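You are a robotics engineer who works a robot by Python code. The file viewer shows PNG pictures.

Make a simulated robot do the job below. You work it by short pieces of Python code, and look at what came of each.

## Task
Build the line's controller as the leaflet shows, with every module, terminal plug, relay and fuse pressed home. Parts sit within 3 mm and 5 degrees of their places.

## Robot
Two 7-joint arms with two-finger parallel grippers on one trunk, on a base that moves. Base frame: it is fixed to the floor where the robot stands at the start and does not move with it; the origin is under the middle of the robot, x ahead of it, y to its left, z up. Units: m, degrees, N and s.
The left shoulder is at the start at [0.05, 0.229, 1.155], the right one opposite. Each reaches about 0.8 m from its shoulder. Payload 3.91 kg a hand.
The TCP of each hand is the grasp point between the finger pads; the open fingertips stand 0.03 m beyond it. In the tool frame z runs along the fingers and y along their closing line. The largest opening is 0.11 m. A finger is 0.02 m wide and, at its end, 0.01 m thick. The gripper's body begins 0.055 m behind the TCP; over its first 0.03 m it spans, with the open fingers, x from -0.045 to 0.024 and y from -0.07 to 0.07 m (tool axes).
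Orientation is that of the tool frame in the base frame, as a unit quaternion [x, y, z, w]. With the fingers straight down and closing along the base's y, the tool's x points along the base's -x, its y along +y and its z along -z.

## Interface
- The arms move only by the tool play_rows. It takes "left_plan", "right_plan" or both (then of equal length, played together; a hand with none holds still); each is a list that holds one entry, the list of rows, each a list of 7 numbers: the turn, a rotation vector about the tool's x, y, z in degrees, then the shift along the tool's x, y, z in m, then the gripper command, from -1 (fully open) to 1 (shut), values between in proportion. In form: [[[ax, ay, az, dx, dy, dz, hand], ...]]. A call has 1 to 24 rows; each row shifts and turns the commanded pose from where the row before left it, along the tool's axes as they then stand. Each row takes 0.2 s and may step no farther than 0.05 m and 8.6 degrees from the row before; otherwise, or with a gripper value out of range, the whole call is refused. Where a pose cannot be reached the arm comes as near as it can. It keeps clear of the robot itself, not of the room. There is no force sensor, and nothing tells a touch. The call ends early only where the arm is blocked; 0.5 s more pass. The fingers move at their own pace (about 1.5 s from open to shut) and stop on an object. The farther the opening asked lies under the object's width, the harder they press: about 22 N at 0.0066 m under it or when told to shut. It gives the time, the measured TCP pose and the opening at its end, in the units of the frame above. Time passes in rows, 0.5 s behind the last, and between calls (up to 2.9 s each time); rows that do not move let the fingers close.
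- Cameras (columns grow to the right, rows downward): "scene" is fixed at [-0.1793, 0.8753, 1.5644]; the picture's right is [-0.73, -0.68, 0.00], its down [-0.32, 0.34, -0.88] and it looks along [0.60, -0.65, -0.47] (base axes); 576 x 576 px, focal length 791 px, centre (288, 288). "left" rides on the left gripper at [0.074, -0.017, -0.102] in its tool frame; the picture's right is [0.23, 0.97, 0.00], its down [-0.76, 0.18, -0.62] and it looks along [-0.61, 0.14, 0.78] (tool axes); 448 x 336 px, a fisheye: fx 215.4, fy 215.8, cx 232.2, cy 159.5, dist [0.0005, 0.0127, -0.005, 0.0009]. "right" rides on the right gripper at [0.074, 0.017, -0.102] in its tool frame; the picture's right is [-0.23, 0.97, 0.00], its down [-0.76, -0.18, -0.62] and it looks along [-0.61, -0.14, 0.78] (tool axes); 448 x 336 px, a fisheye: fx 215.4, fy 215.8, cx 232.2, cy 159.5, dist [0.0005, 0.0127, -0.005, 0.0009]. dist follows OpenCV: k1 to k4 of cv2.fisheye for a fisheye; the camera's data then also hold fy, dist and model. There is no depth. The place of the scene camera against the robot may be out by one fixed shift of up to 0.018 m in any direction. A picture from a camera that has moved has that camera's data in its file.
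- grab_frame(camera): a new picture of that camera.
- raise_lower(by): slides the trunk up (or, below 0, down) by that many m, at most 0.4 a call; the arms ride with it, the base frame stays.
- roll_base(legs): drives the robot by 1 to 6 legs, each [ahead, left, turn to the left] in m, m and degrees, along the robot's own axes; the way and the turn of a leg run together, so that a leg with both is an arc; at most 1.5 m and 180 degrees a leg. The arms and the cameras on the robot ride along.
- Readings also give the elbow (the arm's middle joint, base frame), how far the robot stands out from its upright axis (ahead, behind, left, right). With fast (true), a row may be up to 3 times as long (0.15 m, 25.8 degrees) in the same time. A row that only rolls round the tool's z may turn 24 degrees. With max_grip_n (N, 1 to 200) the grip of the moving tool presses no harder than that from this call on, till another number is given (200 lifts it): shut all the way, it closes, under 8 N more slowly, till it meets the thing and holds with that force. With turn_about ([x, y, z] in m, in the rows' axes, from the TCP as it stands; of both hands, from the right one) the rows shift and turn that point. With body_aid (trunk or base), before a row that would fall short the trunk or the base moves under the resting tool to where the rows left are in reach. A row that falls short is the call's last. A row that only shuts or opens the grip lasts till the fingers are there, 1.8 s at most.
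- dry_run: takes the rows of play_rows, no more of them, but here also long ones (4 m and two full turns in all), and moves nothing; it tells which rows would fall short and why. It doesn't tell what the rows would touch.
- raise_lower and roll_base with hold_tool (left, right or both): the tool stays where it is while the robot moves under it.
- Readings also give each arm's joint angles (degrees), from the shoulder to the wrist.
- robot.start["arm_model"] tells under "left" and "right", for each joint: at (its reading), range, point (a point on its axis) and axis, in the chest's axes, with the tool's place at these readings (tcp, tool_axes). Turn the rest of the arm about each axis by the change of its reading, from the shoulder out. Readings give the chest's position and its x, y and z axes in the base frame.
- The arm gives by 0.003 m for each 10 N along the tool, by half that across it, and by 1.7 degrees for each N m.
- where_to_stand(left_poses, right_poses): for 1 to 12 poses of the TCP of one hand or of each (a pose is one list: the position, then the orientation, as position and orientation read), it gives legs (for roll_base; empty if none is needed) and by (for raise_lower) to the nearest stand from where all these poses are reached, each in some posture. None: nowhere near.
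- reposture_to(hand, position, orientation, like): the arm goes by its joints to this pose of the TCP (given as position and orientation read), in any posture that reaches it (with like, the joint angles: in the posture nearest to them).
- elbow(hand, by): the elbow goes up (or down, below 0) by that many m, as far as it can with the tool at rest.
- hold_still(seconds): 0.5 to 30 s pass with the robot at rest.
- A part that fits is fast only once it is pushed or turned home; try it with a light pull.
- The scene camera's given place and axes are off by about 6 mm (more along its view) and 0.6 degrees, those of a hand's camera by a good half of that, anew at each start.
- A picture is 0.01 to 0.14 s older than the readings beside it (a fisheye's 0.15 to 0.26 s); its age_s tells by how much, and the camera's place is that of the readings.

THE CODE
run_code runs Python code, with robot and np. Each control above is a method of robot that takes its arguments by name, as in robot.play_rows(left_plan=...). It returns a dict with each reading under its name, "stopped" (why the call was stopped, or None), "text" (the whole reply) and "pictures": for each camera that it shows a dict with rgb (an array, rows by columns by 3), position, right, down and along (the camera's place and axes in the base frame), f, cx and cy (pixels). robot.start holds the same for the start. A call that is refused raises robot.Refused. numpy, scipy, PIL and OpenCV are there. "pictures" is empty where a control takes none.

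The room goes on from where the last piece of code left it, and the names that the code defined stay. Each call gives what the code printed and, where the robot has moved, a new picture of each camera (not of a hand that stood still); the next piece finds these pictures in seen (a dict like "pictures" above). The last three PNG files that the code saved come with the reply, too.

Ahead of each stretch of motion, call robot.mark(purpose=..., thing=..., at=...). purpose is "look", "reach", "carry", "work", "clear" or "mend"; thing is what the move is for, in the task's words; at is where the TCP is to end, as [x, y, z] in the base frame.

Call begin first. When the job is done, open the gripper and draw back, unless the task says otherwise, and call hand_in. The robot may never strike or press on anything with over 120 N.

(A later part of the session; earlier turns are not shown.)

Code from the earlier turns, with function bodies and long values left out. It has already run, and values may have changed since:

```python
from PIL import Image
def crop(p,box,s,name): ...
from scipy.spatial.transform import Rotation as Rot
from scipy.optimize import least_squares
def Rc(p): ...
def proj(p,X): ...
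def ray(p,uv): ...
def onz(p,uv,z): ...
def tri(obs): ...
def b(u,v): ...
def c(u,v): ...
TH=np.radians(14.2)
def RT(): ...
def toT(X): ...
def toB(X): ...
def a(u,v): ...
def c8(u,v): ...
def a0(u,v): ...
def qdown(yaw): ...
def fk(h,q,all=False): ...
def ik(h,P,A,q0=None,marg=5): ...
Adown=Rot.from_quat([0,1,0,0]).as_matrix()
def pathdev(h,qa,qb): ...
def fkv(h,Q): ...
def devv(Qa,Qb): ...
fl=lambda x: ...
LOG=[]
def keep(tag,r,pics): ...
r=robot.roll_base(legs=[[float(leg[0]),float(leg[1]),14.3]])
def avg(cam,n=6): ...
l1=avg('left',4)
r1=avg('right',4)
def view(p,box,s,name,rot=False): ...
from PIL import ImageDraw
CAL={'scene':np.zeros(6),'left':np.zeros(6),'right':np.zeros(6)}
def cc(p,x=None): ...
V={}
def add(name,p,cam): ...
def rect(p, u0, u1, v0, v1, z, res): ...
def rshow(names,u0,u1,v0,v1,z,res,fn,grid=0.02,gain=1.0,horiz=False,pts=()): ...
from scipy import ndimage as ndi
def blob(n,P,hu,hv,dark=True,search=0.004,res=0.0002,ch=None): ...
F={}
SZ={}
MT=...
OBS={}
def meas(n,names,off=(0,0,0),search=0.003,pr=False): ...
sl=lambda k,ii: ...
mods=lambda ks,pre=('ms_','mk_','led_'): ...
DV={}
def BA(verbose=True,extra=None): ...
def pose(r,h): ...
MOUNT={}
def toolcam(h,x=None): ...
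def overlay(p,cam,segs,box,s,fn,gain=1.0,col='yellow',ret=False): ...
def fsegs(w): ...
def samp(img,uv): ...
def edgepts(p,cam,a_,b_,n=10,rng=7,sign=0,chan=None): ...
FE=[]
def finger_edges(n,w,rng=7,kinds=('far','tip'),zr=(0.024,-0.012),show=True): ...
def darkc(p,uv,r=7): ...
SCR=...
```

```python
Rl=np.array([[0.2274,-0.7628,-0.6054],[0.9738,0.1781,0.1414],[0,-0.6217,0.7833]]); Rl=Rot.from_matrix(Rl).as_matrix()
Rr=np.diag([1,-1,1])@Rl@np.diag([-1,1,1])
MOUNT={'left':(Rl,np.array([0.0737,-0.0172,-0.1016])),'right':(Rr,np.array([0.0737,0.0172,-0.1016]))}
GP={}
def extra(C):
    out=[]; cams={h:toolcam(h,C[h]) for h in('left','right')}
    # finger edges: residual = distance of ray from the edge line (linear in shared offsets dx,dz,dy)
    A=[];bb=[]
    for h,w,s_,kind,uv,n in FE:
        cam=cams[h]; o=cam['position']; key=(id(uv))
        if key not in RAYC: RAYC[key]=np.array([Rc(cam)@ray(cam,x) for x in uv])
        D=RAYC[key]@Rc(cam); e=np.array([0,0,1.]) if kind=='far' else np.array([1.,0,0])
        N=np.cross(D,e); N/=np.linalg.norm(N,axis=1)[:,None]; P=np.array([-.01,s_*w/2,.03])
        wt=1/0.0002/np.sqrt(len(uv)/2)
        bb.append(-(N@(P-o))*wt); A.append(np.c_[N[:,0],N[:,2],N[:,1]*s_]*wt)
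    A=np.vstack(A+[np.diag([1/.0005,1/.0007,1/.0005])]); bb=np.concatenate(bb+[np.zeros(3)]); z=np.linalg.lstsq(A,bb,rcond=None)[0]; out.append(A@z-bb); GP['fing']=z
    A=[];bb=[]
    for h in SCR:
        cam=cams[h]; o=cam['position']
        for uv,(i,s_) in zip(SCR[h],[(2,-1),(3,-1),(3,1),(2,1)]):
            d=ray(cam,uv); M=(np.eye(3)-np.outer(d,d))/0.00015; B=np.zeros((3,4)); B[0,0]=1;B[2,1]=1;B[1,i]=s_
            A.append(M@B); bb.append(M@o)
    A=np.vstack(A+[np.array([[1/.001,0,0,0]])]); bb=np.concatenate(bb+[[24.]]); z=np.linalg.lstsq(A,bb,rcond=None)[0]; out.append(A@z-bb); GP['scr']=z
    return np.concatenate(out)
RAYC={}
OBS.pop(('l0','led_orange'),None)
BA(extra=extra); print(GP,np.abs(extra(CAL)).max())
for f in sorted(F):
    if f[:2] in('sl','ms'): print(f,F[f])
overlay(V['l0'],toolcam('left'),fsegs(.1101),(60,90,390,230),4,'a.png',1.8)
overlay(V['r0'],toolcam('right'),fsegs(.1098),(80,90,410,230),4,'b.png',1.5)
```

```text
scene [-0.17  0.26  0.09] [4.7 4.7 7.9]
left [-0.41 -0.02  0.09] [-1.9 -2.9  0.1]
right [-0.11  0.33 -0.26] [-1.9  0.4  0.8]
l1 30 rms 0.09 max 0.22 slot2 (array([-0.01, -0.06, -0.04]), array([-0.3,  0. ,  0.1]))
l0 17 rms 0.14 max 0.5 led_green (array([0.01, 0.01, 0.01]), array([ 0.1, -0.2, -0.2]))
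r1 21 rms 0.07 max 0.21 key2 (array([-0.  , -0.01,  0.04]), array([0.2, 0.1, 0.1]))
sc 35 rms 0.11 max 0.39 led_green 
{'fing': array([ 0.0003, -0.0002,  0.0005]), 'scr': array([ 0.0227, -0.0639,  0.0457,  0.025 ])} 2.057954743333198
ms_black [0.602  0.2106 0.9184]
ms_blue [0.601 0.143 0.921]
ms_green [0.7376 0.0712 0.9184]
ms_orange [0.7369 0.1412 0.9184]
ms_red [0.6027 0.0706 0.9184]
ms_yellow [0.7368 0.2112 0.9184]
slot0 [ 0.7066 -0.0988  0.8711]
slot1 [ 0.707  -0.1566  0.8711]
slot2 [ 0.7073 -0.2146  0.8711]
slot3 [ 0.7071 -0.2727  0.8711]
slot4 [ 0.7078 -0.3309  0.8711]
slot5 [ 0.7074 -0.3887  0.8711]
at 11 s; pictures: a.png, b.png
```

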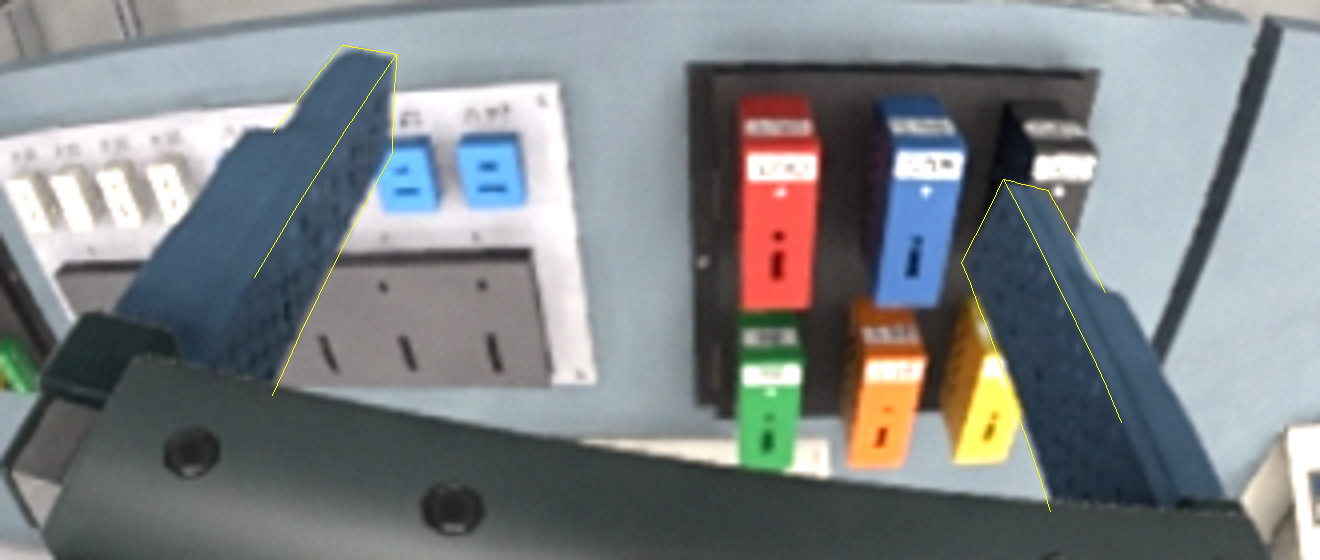

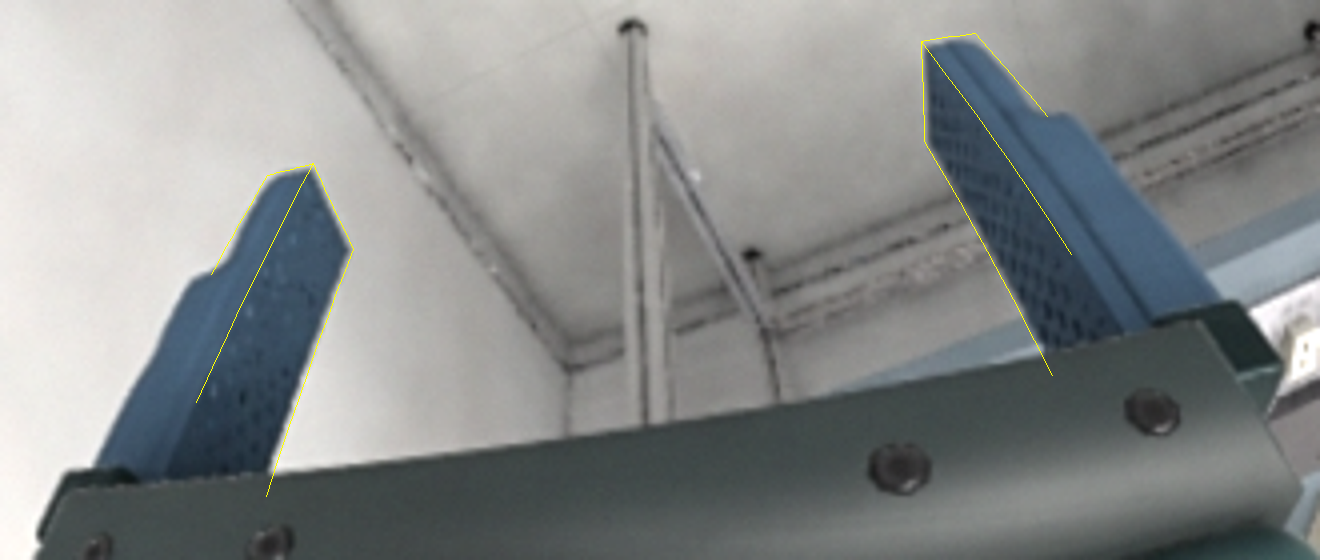

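```python
CMD={h:pose(r,h) for h in('left','right')}; GRIP={'left':.11,'right':.11}
def Adn(yaw): return Rot.from_euler('z',TH+np.radians(yaw)).as_matrix()@Adown
def gcmd(w): return float(np.clip(1-2*w/0.11,-1,1))
def rounded(pts,rad):
    pts=[np.array(p,float) for p in pts]; out=[pts[0]]
    for i in range(1,len(pts)-1):
        a_,b_,c_=pts[i-1],pts[i],pts[i+1]; la,lc=np.linalg.norm(a_-b_),np.linalg.norm(c_-b_); rr=rad[i-1] if np.ndim(rad) else rad
        ra=min(rr,la*(0.999 if i==1 else .5)); rc=min(rr,lc*(0.999 if i==len(pts)-2 else .5))
        p0=b_+(a_-b_)/la*ra; p2=b_+(c_-b_)/lc*rc
        out+=[(1-t)**2*p0+2*t*(1-t)*b_+t*t*p2 for t in np.linspace(0,1,15)]
    out.append(pts[-1]); return np.array(out)
def path(h,wps,yaw=None,w=None,vmax=0.04,acc=0.012,rad=0.03,start=None,A1=None,wspan=(0,0.6),aspan=(0,1),v0=0,v1=0):
    """list of (P_base,R,width) through T-frame waypoints"""
    P0,A0,w0=start if start else (*CMD[h],GRIP[h])
    C=rounded([P0]+[toB(p) for p in wps],rad); s=np.r_[0,np.cumsum(np.linalg.norm(np.diff(C,axis=0),axis=1))]; L=s[-1]
    if A1 is None: A1=A0 if yaw is None else Adn(yaw)
    rv=Rot.from_matrix(A0.T@A1).as_rotvec(); w1=w0 if w is None else w
    n=1
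    while True:
        k=np.arange(1,n+1); st=np.minimum(vmax,np.minimum(v0+acc*(k-.5),v1+acc*(n-k+.5)))
        if st.sum()>=L and np.degrees(np.linalg.norm(rv))*st.max()/st.sum()/(aspan[1]-aspan[0])<8: break
        n+=1
    f=np.cumsum(st)/st.sum(); out=[]
    for i,x in enumerate(f):
        P=np.array([np.interp(x*L,s,C[:,j]) for j in range(3)])
        fw=np.clip((x-wspan[0])/(wspan[1]-wspan[0]),0,1); fa=np.clip((x-aspan[0])/(aspan[1]-aspan[0]),0,1)
        out.append((P,A0@Rot.from_rotvec(rv*fa).as_matrix(),w0+(w1-w0)*fw))
    return out
def torows(h,pl):
    P,A=CMD[h]; rows=[]
    for P1,A1,w in pl:
        rows.append(fl([*Rot.from_matrix(A.T@A1).as_rotvec(degrees=True),*(A.T@(P1-P)),gcmd(w)])); P,A=P1,A1
    return rows
def state(r,h):
    P,A=pose(r,h); e=toT(P-CMD[h][0])*1000; da=toT(Rot.from_matrix(A@CMD[h][1].T).as_rotvec(degrees=True))
    print(h,'t',r['time_s'],'T',toT(P),'err mm',np.round(e,1),'deg',np.round(da,2),'grip',r[h+'_grip_width'],'stop',r['stopped'],'q',r[h+'_joint angles'])
LAST=r
def play(plans,**kw):
    global LAST
    n=max(len(p) for p in plans.values())
    plans={h:p+[p[-1]]*(n-len(p)) for h,p in plans.items()}
    for i in range(0,n,24):
        r=robot.play_rows(**{h+'_plan':[torows(h,p[i:i+24])] for h,p in plans.items()},**kw); LAST=r
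        for h,p in plans.items(): x=p[i:i+24][-1]; CMD[h]=(x[0],x[1]); GRIP[h]=x[2]; state(r,h)
        if r['stopped']: print(r['text']); raise RuntimeError('stopped')
    return r
def go(h,wps,**kw): return play({h:path(h,wps,**kw)})
def snap(name,cam,n=3):
    add(name,avg(cam,n),cam)
    if cam!='scene':
        P,A=campose(V[name]); print(name,'cam-derived TCP',toT(P),'vs cmd mm',np.round(toT(P-CMD[cam][0])*1000,1),'deg',np.round(toT(Rot.from_matrix(A@CMD[cam][1].T).as_rotvec(degrees=True)),2))
def campose(p):
    R,t=MOUNT[p['cam']]; A=Rc(p).T@R.T; return p['position']-A@t,A
def mark(pu,th,at): robot.mark(purpose=pu,thing=th,at=fl(toB(at)))
tgt=(0.716,0.141,0.975)
pl=path('left',[(0.716,0.141,1.03),tgt],yaw=0.25,w=0.058,rad=0.06)
print(robot.dry_run(left_plan=[torows('left',pl)])['text'])
mark('reach','orange 24 V module',(0.716,0.141,0.92))
play({'left':pl}); snap('l2','left')
```

```text
every row is in reach
left t 13.7 T [0.7183 0.1409 0.9727] err mm [ 2.3 -0.1 -2.3] deg [-0.09  0.24 -0.2 ] grip 0.0586 stop None q [91.7, 69.8, -91.3, 99.0, -89.2, 90.3, -150.8]
l2 cam-derived TCP [0.7192 0.1402 0.9746] vs cmd mm [ 3.2 -0.8 -0.4] deg [-0.09  0.03 -0.19]
at 14 s; pictures: scene, left
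```

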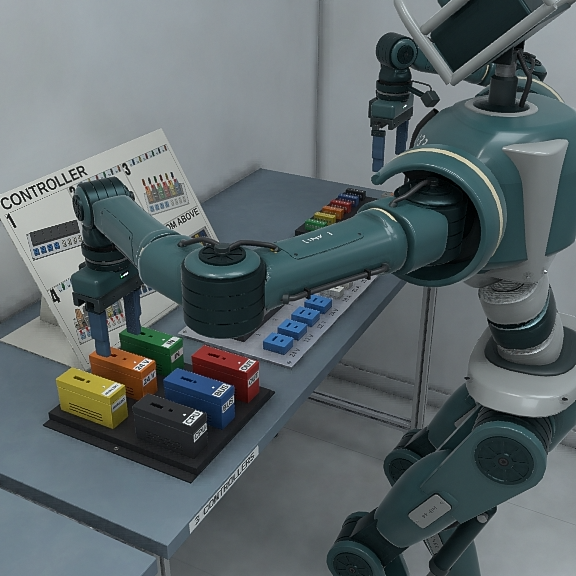

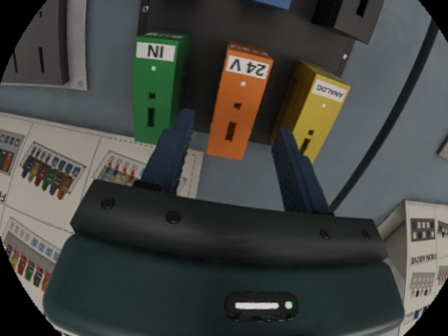

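```python
g=robot.grab_frame(camera='left'); print({k:v for k,v in g.items() if k not in('pictures','text')}); print(g['pictures']['left']['position'],V['l2']['position'],seen['left']['position'])
meas('l2',mods(['orange','green','yellow'])+['led_yellow','slot0','slot1','key0','key1'],pr=True)
finger_edges('l2',0.0586,4)
BA(extra=extra); print(GP)
rshow(['l2'],0.65,0.78,0.04,0.245,F['ms_orange'][2],0.0002,'a.png',grid=0.01,gain=1.4)
add('sc2',seen['scene'],'scene')
view(V['sc2'],(40,250,280,490),5,'b.png')
```

```text
{'stopped': None, 'taken': ''}
[0.5957 0.2777 1.0763] [0.5957 0.2777 1.0763] [0.5957 0.2777 1.0763]
l2 ms_orange [0.7365 0.1404 0.9184] [-0.4 -0.9] 95
l2 mk_orange [0.712  0.1404 0.9184] [ 0.  -0.8] 100
l2 led_orange [0.6931 0.1403 0.9184] [ 0.2 -0.9] 128
l2 ms_green [0.7369 0.0713 0.9184] [-0.7  0. ] 68
l2 mk_green [0.7167 0.0714 0.9184] [-0.1  0.2] 69
l2 led_green [0.6936 0.0711 0.9184] [0.6 0.2] 133
l2 ms_yellow [0.7438 0.2086 0.9184] [ 6.9 -2.6] 48
l2 mk_yellow [0.7202 0.2093 0.9184] [-0.1 -1.9] 126
l2 led_yellow [0.6919 0.208  0.921 ] [ 0.9 -4. ] 94
l2 slot0 [ 0.707  -0.0963  0.8711] [0.4 2.5] 54
l2 slot1 [ 0.6952 -0.1543  0.8711] [-11.8   2.3] 64
l2 key0 [ 0.6454 -0.1011  0.8711] [-5.4 -4.9] 46
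code16:17: RuntimeWarning: invalid value encountered in scalar divide
  cu=(W.sum(1)@us)/W.sum(); cv_=(W.sum(0)@vs)/W.sum()
numpy/_core/fromnumeric.py:3860: RuntimeWarning: Mean of empty slice.
  return _methods._mean(a, axis=axis, dtype=dtype,
numpy/_core/_methods.py:144: RuntimeWarning: invalid value encountered in scalar divide
  ret = ret.dtype.type(ret / rcount)
Traceback (most recent call last):
  File "code21", line 3, in <module>
    meas('l2',mods(['orange','green','yellow'])+['led_yellow','slot0','slot1','key0','key1'],pr=True)
    ~~~~^^^^^^^^^^^^^^^^^^^^^^^^^^^^^^^^^^^^^^^^^^^^^^^^^^^^^^^^^^^^^^^^^^^^^^^^^^^^^^^^^^^^^^^^^^^^^
  File "code16", line 37, in meas
    hu,hv,dk=SZ[f]; uv,X,con=blob(n,F[f]+off,hu,hv,dk,search)
                             ~~~~^^^^^^^^^^^^^^^^^^^^^^^^^^^^
  File "code16", line 15, in blob
    bg=np.median(g[ring]); lo_=np.percentile(g[w],3); con=bg-lo_
                               ~~~~~~~~~~~~~^^^^^^^^
IndexError: index -1 is out of bounds for axis 0 with size 0
at 14 s; pictures: none, as the robot has not moved
```

```python
def hitbox(o,d,lo_,hi_,tmax):
    with np.errstate(divide='ignore',invalid='ignore'):
        t0=(np.array(lo_)-o)/d; t1=(np.array(hi_)-o)/d
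    a_=np.nanmax(np.minimum(t0,t1)); b_=np.nanmin(np.maximum(t0,t1)); return a_<b_ and a_<tmax and b_>0
def visible(n,PT,hu,hv,boxes=()):
    p=V[n]; q=cc(p); H,W=p['rgb'].shape[:2]
    for du in(-1,1):
      for dv in(-1,1):
        X=toB(np.array(PT)+[du*(hu+.004),dv*(hv+.004),0]); u,v=proj(q,X)[0]
        if not(2<u<W-3 and 2<v<H-3): return False
        if p['cam']!='scene':
            if np.hypot(u-p['cx'],v-p['cy'])>228: return False
            P,A=campose(p); o=A.T@(q['position']-P); d=A.T@(X-q['position']); w=p.get('w',.11)/2
            bx=[((-.045,-.07,-.2),(.024,.07,-.054))]
            for s_ in(-1,1):
                y=sorted([s_*w,s_*(w+.011)]); bx.append(((-.011,y[0],-.06),(.011,y[1],.031)))
                y=sorted([s_*w,s_*(w+.019)]); bx.append(((-.011,y[0],-.06),(.011,y[1],.002)))
            if p.get('held') is not None: bx.append(p['held'])
            if any(hitbox(o,d,l_,h_,1) for l_,h_ in bx): return False
        o=toT(q['position']); d=toT(X)-o
        if any(hitbox(o,d,l_,h_,0.995) for l_,h_ in boxes): return False
    return True
def meas(n,names,off=(0,0,0),search=0.003,pr=False,boxes=(),store=True):
    out={}
    for f in names:
        hu,hv,dk=SZ[f]; OBS.pop((n,f),None)
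        if not visible(n,F[f]+off,hu,hv,boxes): continue
        try: uv,X,con=blob(n,F[f]+off,hu,hv,dk,search)
        except Exception: continue
        if np.isfinite(uv).all() and con>12 and np.abs(X-F[f]-off).max()<search+.0005:
            out[f]=X
            if store: OBS[(n,f)]=uv
            if pr: print(n,f,X,np.round((X-F[f])[:2]*1000,1),round(con))
    return out
def snap(name,cam,n=3,held=None):
    add(name,avg(cam,n),cam)
    if cam!='scene':
        V[name]['w']=LAST[cam+'_grip_width']; V[name]['held']=held; V[name]['cmd']=CMD[cam]; V[name]['read']=pose(LAST,cam)
        P,A=campose(V[name]); print(name,'cam-derived TCP',toT(P),'vs cmd mm',np.round(toT(P-CMD[cam][0])*1000,1),'deg',np.round(toT(Rot.from_matrix(A@CMD[cam][1].T).as_rotvec(degrees=True)),2))
V['l2']['w']=0.0586
F['led_yellow'][2]=F['ms_blue'][2]=F['mk_blue'][2]=F['ms_orange'][2]
meas('l2',mods(['orange','green','yellow'])+['slot0','slot1','key0','key1'],pr=True)
finger_edges('l2',0.0586,4)
BA(extra=extra); print(GP)
rshow(['l2'],0.65,0.78,0.04,0.245,F['ms_orange'][2],0.0002,'a.png',grid=0.01,gain=1.4)
add('sc2',seen['scene'],'scene')
view(V['sc2'],(40,250,280,490),5,'b.png')
```

```text
l2 ms_orange [0.7365 0.1404 0.9184] [-0.4 -0.9] 95
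l2 mk_orange [0.712  0.1404 0.9184] [ 0.  -0.8] 100
l2 led_orange [0.6931 0.1403 0.9184] [ 0.2 -0.9] 128
l2 mk_green [0.7167 0.0714 0.9184] [-0.1  0.2] 69
l2 led_green [0.6936 0.0711 0.9184] [0.6 0.2] 133
l2 mk_yellow [0.7202 0.2093 0.9184] [-0.1 -1.9] 126
l2 -1 far [0.1 0.8 0.2 0.5 0.  0.7 0.5 0.5 0.3 0.4] 60.0
l2 -1 tip [1.1 1.6 0.2 0.6 1.1 2. ] 12.0
l2 1 far [-0.9 -0.8 -0.9 -1.1 -0.7 -0.8 -0.9 -1.1 -1.1 -1.1] 49.0
l2 1 tip [-0.4 -1.  -1.  -0.7 -1.2 -0.6] 13.0
scene [-0.12  0.32  0.12] [3.2 6.4 8.8]
left [-0.39 -0.04  0.13] [-1.9 -2.9  0.2]
right [-0.07  0.29 -0.27] [-1.8  0.4  0.9]
l2 7 rms 0.08 max 0.16 led_green (array([-0.01,  0.02,  0.02]), array([ 0.2,  0.2, -0.6]))
r1 21 rms 0.06 max 0.2 key2 (array([ 0.  , -0.04,  0.04]), array([0.1, 0. , 0.2]))
sc 35 rms 0.12 max 0.45 led_green 
l1 30 rms 0.1 max 0.25 led_orange (array([-0.01, -0.11, -0.06]), array([-0.4, -0.1,  0.4]))
l0 17 rms 0.14 max 0.54 led_green (array([ 0.02,  0.01, -0.  ]), array([ 0.1, -0.2, -0.1]))
{'fing': array([ 0.0003, -0.0001,  0.0005]), 'scr': array([ 0.0227, -0.0637,  0.0457,  0.025 ])}
at 14 s; pictures: a.png, b.png
```

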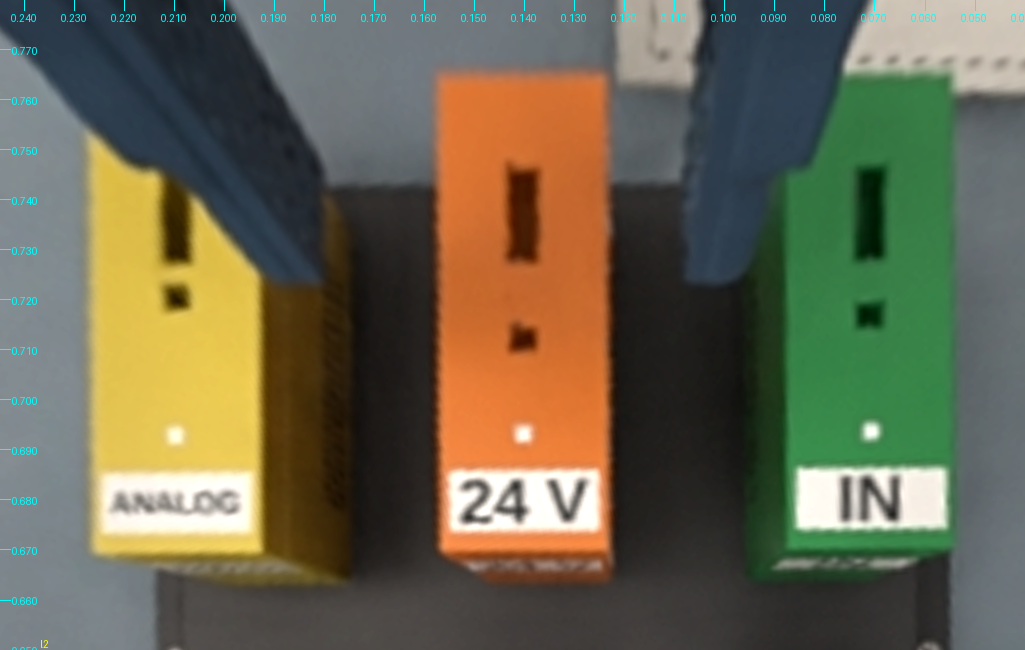

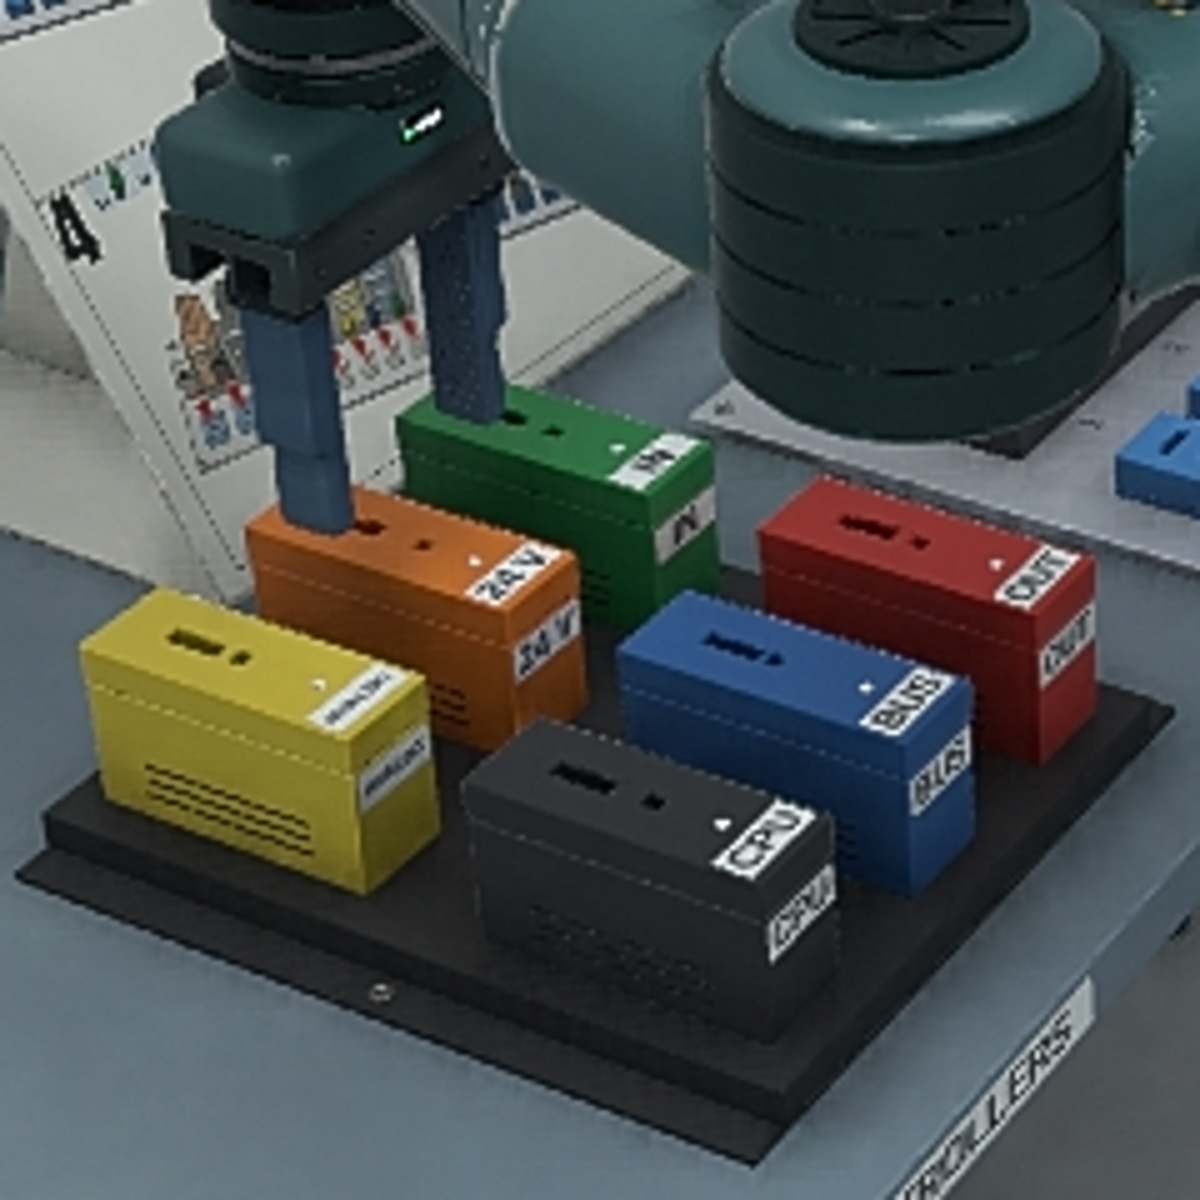

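```python
def truepose(n):
    p=V[n]; q=cc(p,CAL[p['cam']]+DV.get(n,0)); t=toolcam(p['cam'])
    A=Rc(q).T@Rc(t); return q['position']-A@t['position'],A
def sync(n):
    h=V[n]['cam']; P,A=truepose(n); print('sync',h,toT(P),'shift mm',np.round(toT(P-CMD[h][0])*1000,1),'deg',np.round(toT(Rot.from_matrix(A@CMD[h][1].T).as_rotvec(degrees=True)),2)); CMD[h]=(P,A)
def bs(u,v): return (40+u/5-.5,250+v/5-.5)
scc=cc(V['sc2']); top=onz(scc,bs(350,738),F['ms_orange'][2]); d=ray(scc,bs(365,893)); t=(top-scc['position'])[:2]@d[:2]/(d[:2]@d[:2]); print(toT(top),toT(scc['position']+t*d))
print(F['ms_orange'],F['led_orange'],F['slot0'])
sync('l2')
def hold(h,pl,w,n=1):
    P,A,_=pl[-1] if pl else (*CMD[h],0); return pl+[(P,A,w)]*n
ZM=F['ms_orange'][2]
g0=np.array([F['ms_orange'][0]-0.019,F['ms_orange'][1],ZM+0.003])
mark('reach','orange 24 V module',g0)
pl=path('left',[g0+[0,0,.035],g0],yaw=0.2,w=0.05,vmax=0.02,acc=0.008,aspan=(0,.5))
play({'left':hold('left',pl,0.0)})
snap('l3','left')
```

```text
[0.6693 0.2261 0.9175] [0.6703 0.227  0.8651]
[0.7372 0.1408 0.9175] [0.6933 0.1407 0.9175] [ 0.7067 -0.0992  0.8704]
sync left [0.7191 0.1404 0.9752] shift mm [ 3.1 -0.6  0.2] deg [-0.06  0.02 -0.2 ]
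left t 15.7 T [0.7165 0.1414 0.9191] err mm [-1.7  0.5 -1.4] deg [ 0.1  -0.13  0.19] grip 0.0339 stop None q [88.4, 69.7, -96.6, 99.0, -91.9, 82.0, -150.2]
l3 cam-derived TCP [0.7166 0.1419 0.9203] vs cmd mm [-1.6  1.1 -0.2] deg [ 0.1  -0.15  0.1 ]
at 16 s; pictures: scene, left
```

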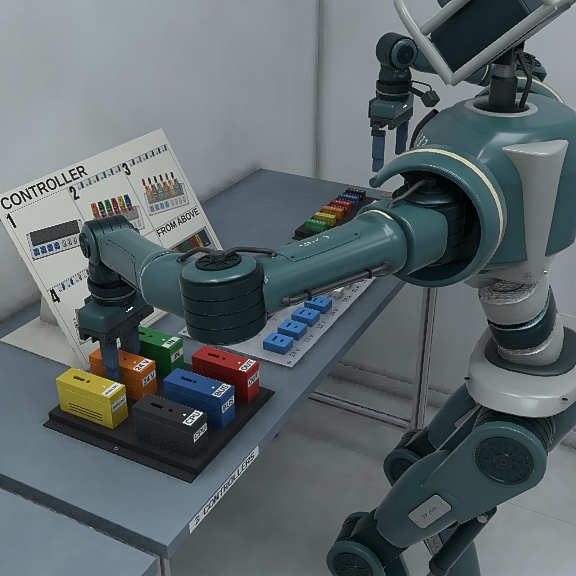

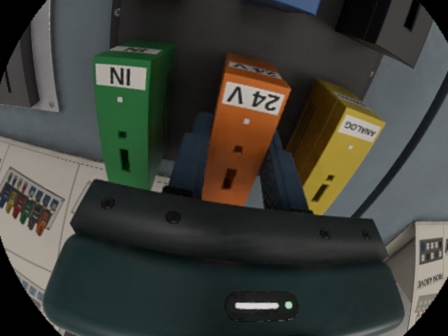

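```python
def locate(n,names,search=0.003,boxes=(),sig=(0.0015,0.0015),pr=True):
    o=meas(n,names,search=search,boxes=boxes,pr=False); fs=list(o); p=V[n]
    X=toB(np.array([F[f] for f in fs])); uv=np.array([OBS[(n,f)] for f in fs])
    def res(x): return np.r_[((proj(cc(p,CAL[p['cam']]+x),X)-uv)/0.2).ravel(),x[:3]/sig[0],x[3:]/sig[1]]
    s=least_squares(res,np.zeros(6),loss='soft_l1',f_scale=2,x_scale=1e-3); DV[n]=s.x
    P,A=truepose(n); Pc,Ac=campose(p)
    if pr: print(n,'located by',len(fs),'rms px',np.round(np.sqrt(((s.fun[:-6]*.2)**2).mean()),2),'TCP',toT(P),'vs camdata',np.round(toT(P-Pc)*1000,1),'vs read',np.round(toT(P-p['read'][0])*1000,1),'vs cmd',np.round(toT(P-p['cmd'][0])*1000,1),'ang vs down',np.round(toT(Rot.from_matrix(A@Adn(0).T).as_rotvec(degrees=True)),2))
    return P,A
meas('l3',mods(['orange','green','yellow']),pr=True)
locate('l3',mods(['green','yellow']));
locate('l3',mods(['green','yellow','orange']));
rshow(['l3'],0.65,0.78,0.04,0.245,ZM,0.0002,'a.png',grid=0.01,gain=1.4)
```

```text
l3 ms_orange [0.738  0.1422 0.9175] [0.8 1.3] 83
l3 mk_orange [0.713  0.1423 0.9175] [0.6 1.5] 67
l3 led_orange [0.6938 0.1422 0.9175] [0.5 1.5] 125
l3 ms_green [0.7382 0.0713 0.9175] [0.2 0.3] 77
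l3 mk_green [0.7176 0.0712 0.9175] [0.5 0. ] 68
l3 led_green [0.6942 0.0708 0.9175] [0.4 0. ] 125
l3 mk_yellow [0.7214 0.2122 0.9175] [0.6 1.6] 130
l3 located by 4 rms px 0.2 TCP [0.7168 0.1413 0.9193] vs camdata [ 0.2 -0.6 -1. ] vs read [ 0.3 -0.   0.2] vs cmd [-1.4  0.5 -1.2] ang vs down [ 0.04 -0.19  0.28]
l3 located by 7 rms px 0.32 TCP [0.717  0.1409 0.9189] vs camdata [ 0.4 -1.  -1.4] vs read [ 0.5 -0.4 -0.2] vs cmd [-1.2  0.1 -1.6] ang vs down [ 0.17 -0.24  0.38]
at 16 s; pictures: a.png
```

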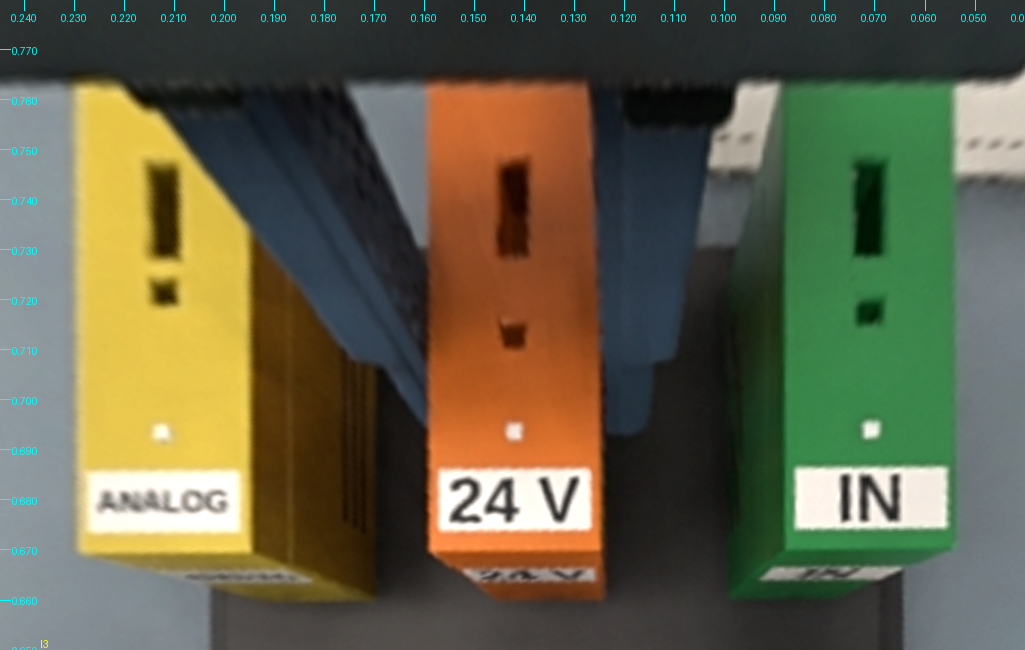

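```python
CMD['left']=((truepose('l3')[0]+V['l3']['read'][0])/2,CMD['left'][1])
g0=toT(CMD['left'][0])
mark('carry','orange 24 V module',(0.6875,-0.099,0.923))
pl=path('left',[g0+[0,0,0.02]],vmax=0.01,acc=0.005,v1=0.01)
pl+=path('left',[(g0[0],g0[1],1.008),(0.708,0.065,1.008)],start=pl[-1],v0=0.01,vmax=0.03,rad=0.02)
play({'left':pl})
HELDM=((-.049,-.018,0.002),(.049,.018,.07))
snap('l4','left',held=HELDM); snap('sc4','scene')
view(V['sc4'],(60,240,260,420),6,'b.png')
rshow(['l4'],0.63,0.79,0.02,0.245,0.866,0.0002,'a.png',grid=0.01,gain=2.2)
```

```text
left t 18.0 T [0.7091 0.0648 1.0091] err mm [ 1.1 -0.2  1.1] deg [ 0.1  -0.13  0.3 ] grip 0.0339 stop None q [98.9, 63.5, -92.9, 106.3, -84.9, 93.7, -136.7]
l4 cam-derived TCP [0.7096 0.0649 1.0096] vs cmd mm [ 1.6 -0.1  1.6] deg [ 0.06 -0.26  0.05]
at 18 s; pictures: scene, left, b.png, a.png
```

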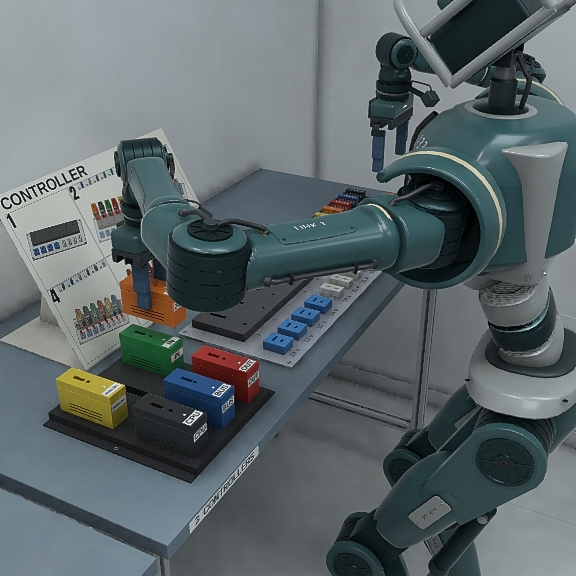

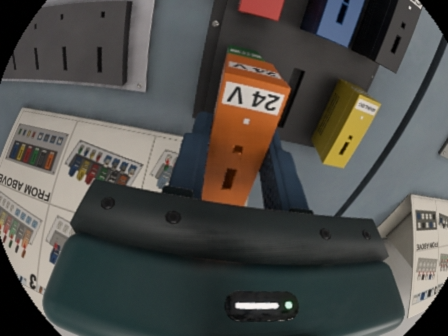

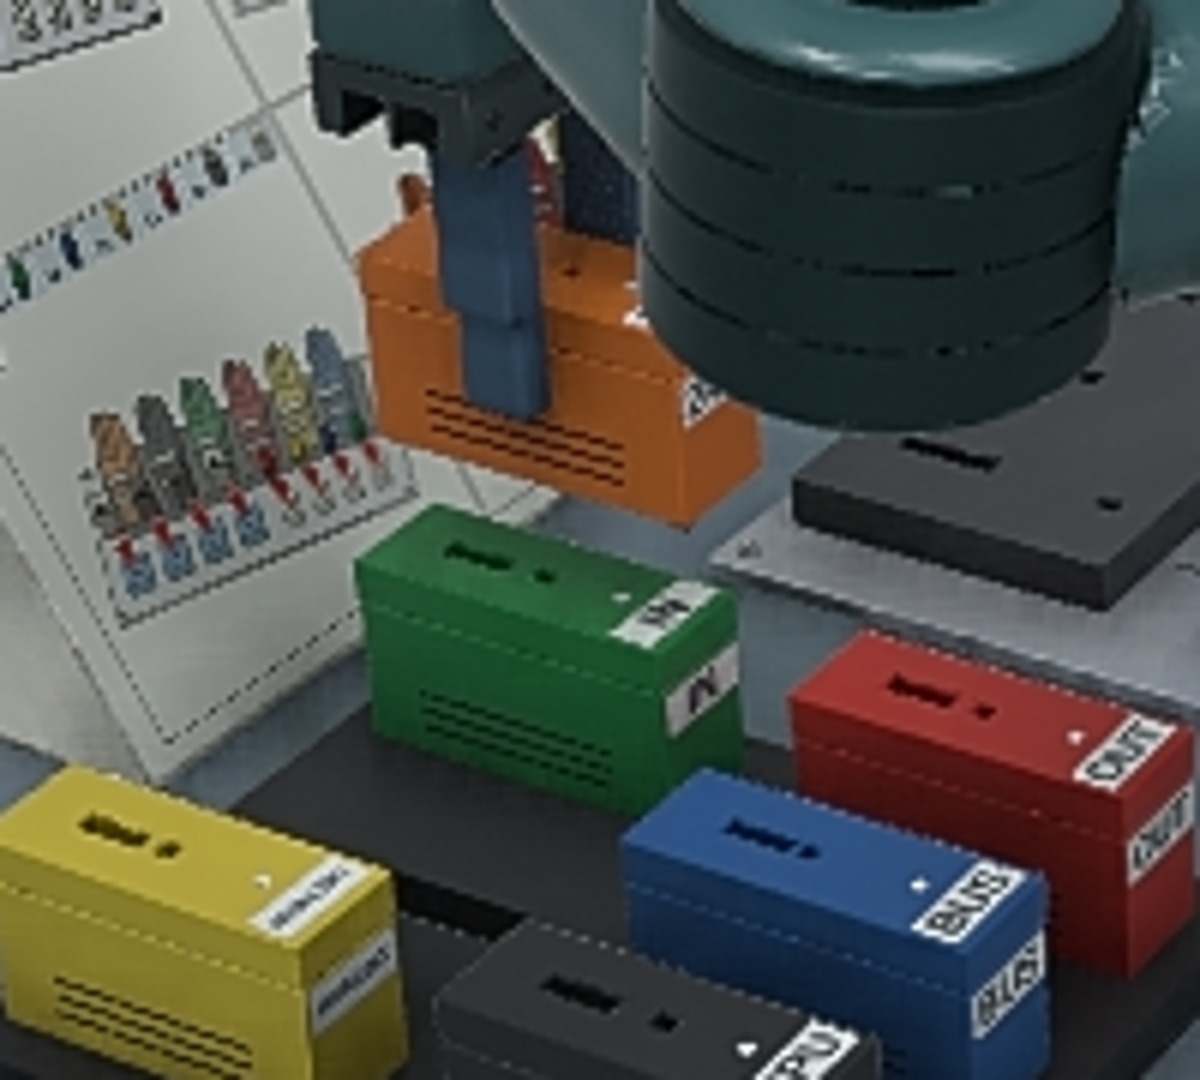

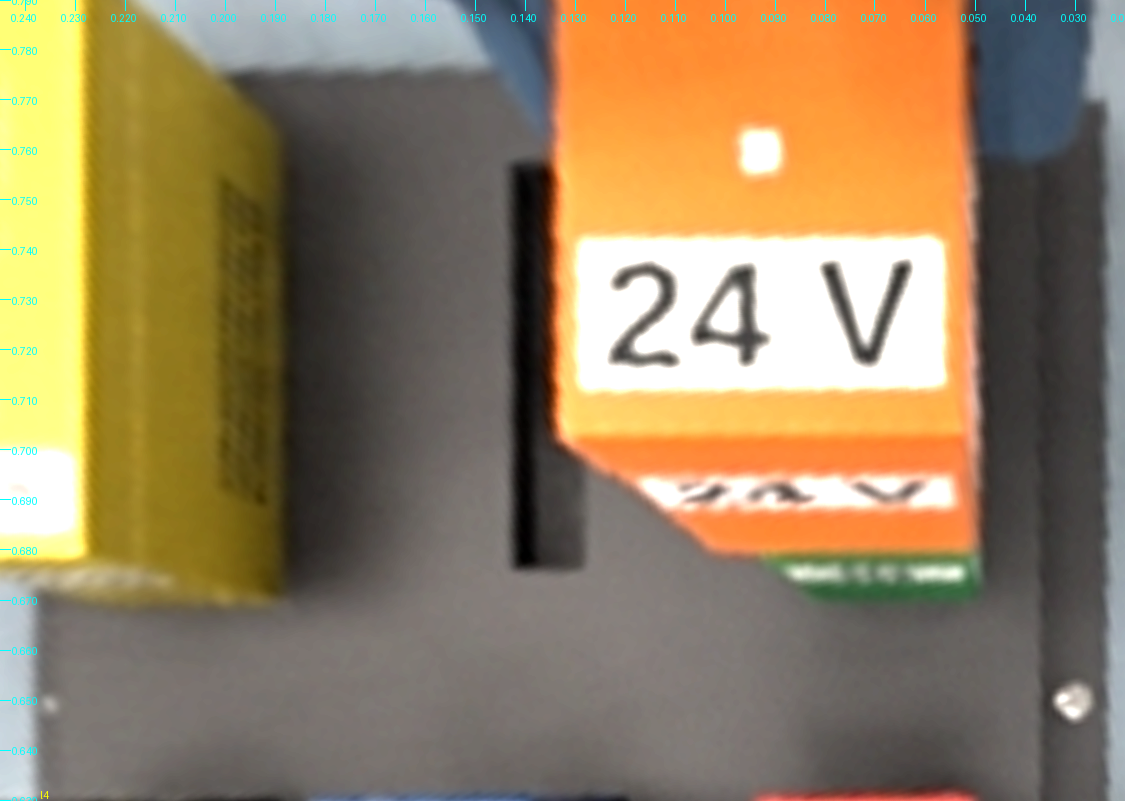

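```python
ALLB=sl('slot',range(6))+sl('key',range(6))+sl('rA',range(4))+sl('rB',range(4))+sl('fA',range(4))+sl('fB',range(4))
meas('l4',ALLB+mods(['yellow','black','blue','red']),search=0.006,pr=True);
rshow(['l4'],0.56,0.79,-0.32,0.245,F['slot0'][2],0.0005,'a.png',grid=0.02,gain=1.8,pts=[F[f] for f in ALLB])
rshow(['l4'],0.56,0.79,-0.0,0.245,ZM,0.0003,'b.png',grid=0.02,gain=1.5,pts=[F[f] for f in mods(MT)])
```

```text
l4 slot0 [ 0.7072 -0.1036  0.8704] [ 0.5 -4.4] 55
l4 slot1 [ 0.7075 -0.1615  0.8704] [ 0.3 -4.5] 55
l4 key0 [ 0.651  -0.1007  0.8704] [ 0.1 -4.2] 60
l4 key1 [ 0.6514 -0.1646  0.8704] [ 0.2 -4.5] 52
l4 ms_yellow [0.7373 0.2069 0.9175] [-0. -4.] 141
l4 mk_yellow [0.7208 0.2069 0.9175] [ 0.1 -3.6] 125
l4 ms_black [0.6024 0.2062 0.9175] [-0.  -4.3] 65
l4 mk_black [0.5796 0.206  0.9175] [ 0.1 -4.5] 65
at 18 s; pictures: a.png, b.png
```

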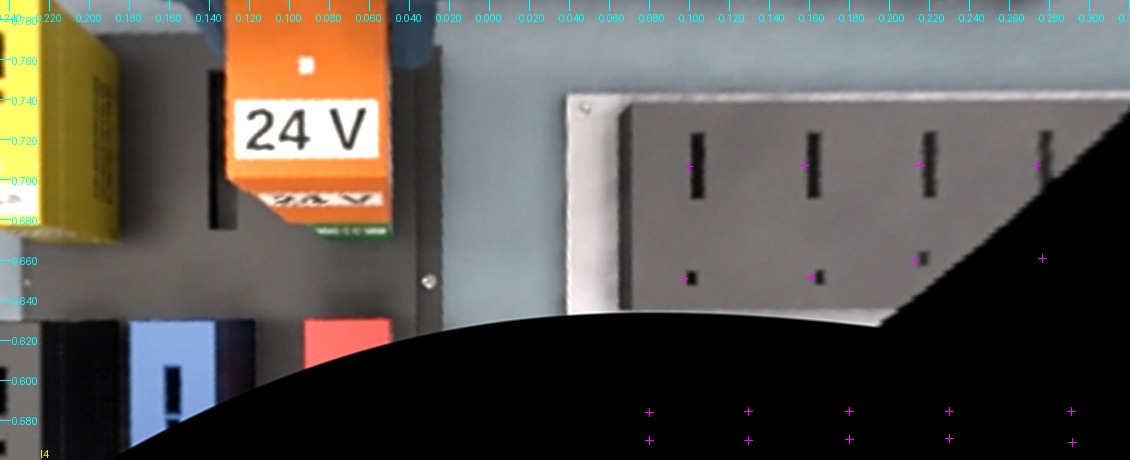

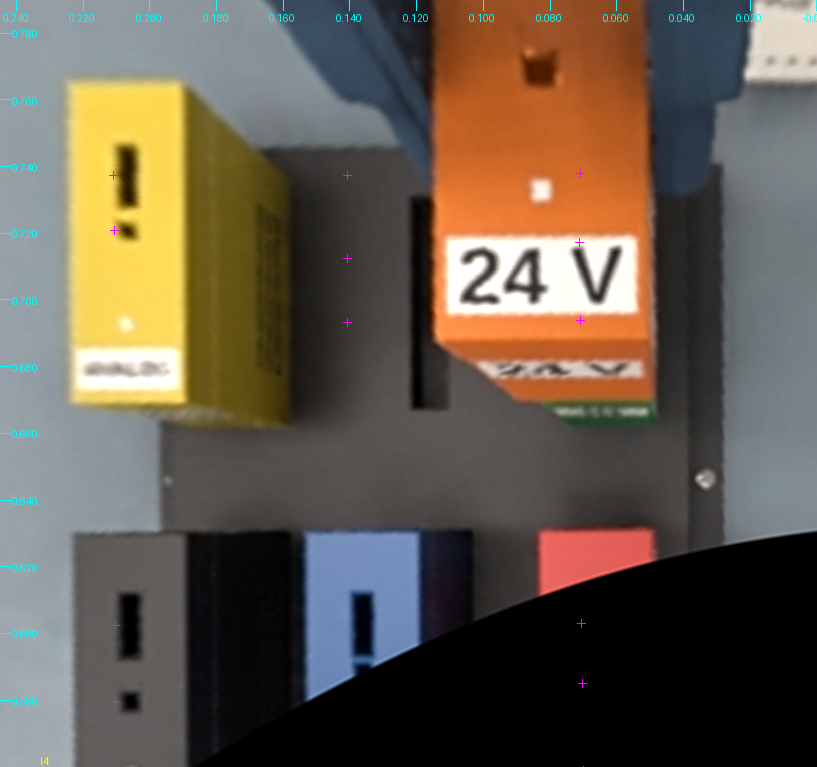

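```python
print(V['l4']['age_s'],seen['left']['age_s'])
add('l4s',seen['left'],'left'); V['l4s'].update({k:V['l4'][k] for k in('w','held','cmd','read')}); print(toT(campose(V['l4s'])[0]))
meas('l4s',ALLB+mods(['yellow','black']),search=0.006,pr=True,store=False);
snap('l4','left',held=HELDM); print(V['l4']['age_s'])
meas('l4',ALLB+mods(['yellow','black']),search=0.006,pr=True);
```

```text
0.209 0.209
[0.7096 0.0649 1.0096]
l4s slot0 [ 0.7072 -0.1036  0.8704] [ 0.5 -4.4] 61
l4s slot1 [ 0.7075 -0.1615  0.8704] [ 0.3 -4.5] 60
l4s key0 [ 0.651  -0.1007  0.8704] [ 0.  -4.1] 67
l4s key1 [ 0.6514 -0.1646  0.8704] [ 0.2 -4.5] 57
l4s ms_yellow [0.7373 0.2069 0.9175] [-0. -4.] 156
l4s mk_yellow [0.7208 0.2069 0.9175] [ 0.1 -3.6] 137
l4s ms_black [0.6024 0.2062 0.9175] [-0.  -4.3] 73
l4s mk_black [0.5796 0.206  0.9175] [ 0.1 -4.5] 73
l4 cam-derived TCP [0.7096 0.0649 1.0096] vs cmd mm [ 1.6 -0.1  1.6] deg [ 0.06 -0.26  0.05]
0.209
l4 slot0 [ 0.7072 -0.1036  0.8704] [ 0.5 -4.4] 57
l4 slot1 [ 0.7075 -0.1615  0.8704] [ 0.3 -4.5] 57
l4 key0 [ 0.651  -0.1007  0.8704] [ 0.  -4.2] 63
l4 key1 [ 0.6515 -0.1646  0.8704] [ 0.2 -4.5] 55
l4 ms_yellow [0.7373 0.2069 0.9175] [-0.  -4.1] 148
l4 mk_yellow [0.7208 0.2069 0.9175] [ 0.1 -3.6] 130
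l4 ms_black [0.6024 0.2062 0.9175] [-0.  -4.3] 69
l4 mk_black [0.5796 0.206  0.9175] [ 0.1 -4.5] 69
at 18 s; pictures: none, as the robot has not moved
```

```python
LAST=robot.hold_still(seconds=0.5); state(LAST,'left'); print(LAST['robot x, y, heading'],LAST['chest position'])
snap('l4','left',held=HELDM); print(V['l4']['age_s'])
meas('l4',ALLB+mods(['yellow','black']),search=0.006,pr=True);
```

```text
left t 18.5 T [0.7091 0.065  1.0091] err mm [1.1 0.  1.1] deg [-0.01 -0.11  0.19] grip 0.0339 stop None q [98.9, 63.5, -92.9, 106.3, -84.9, 93.7, -136.8]
[0.3281, -0.1684, 14.3] [0.3238, -0.1687, 1.1545]
l4 cam-derived TCP [0.7096 0.0652 1.0095] vs cmd mm [1.6 0.2 1.5] deg [ 0.02 -0.26  0.02]
0.22
l4 slot0 [ 0.7071 -0.0995  0.8704] [ 0.4 -0.4] 56
l4 slot1 [ 0.7075 -0.1573  0.8704] [ 0.3 -0.3] 55
l4 key0 [ 0.6513 -0.0965  0.8704] [ 0.3 -0. ] 57
l4 key1 [ 0.6514 -0.1603  0.8704] [ 0.2 -0.1] 54
l4 ms_yellow [0.7376 0.2112 0.9175] [0.3 0.3] 144
l4 mk_yellow [0.7216 0.2109 0.9175] [0.8 0.3] 118
l4 ms_black [0.6028 0.2106 0.9175] [0.4 0.2] 66
l4 mk_black [0.58   0.2106 0.9175] [0.5 0.2] 65
at 19 s; pictures: scene
```

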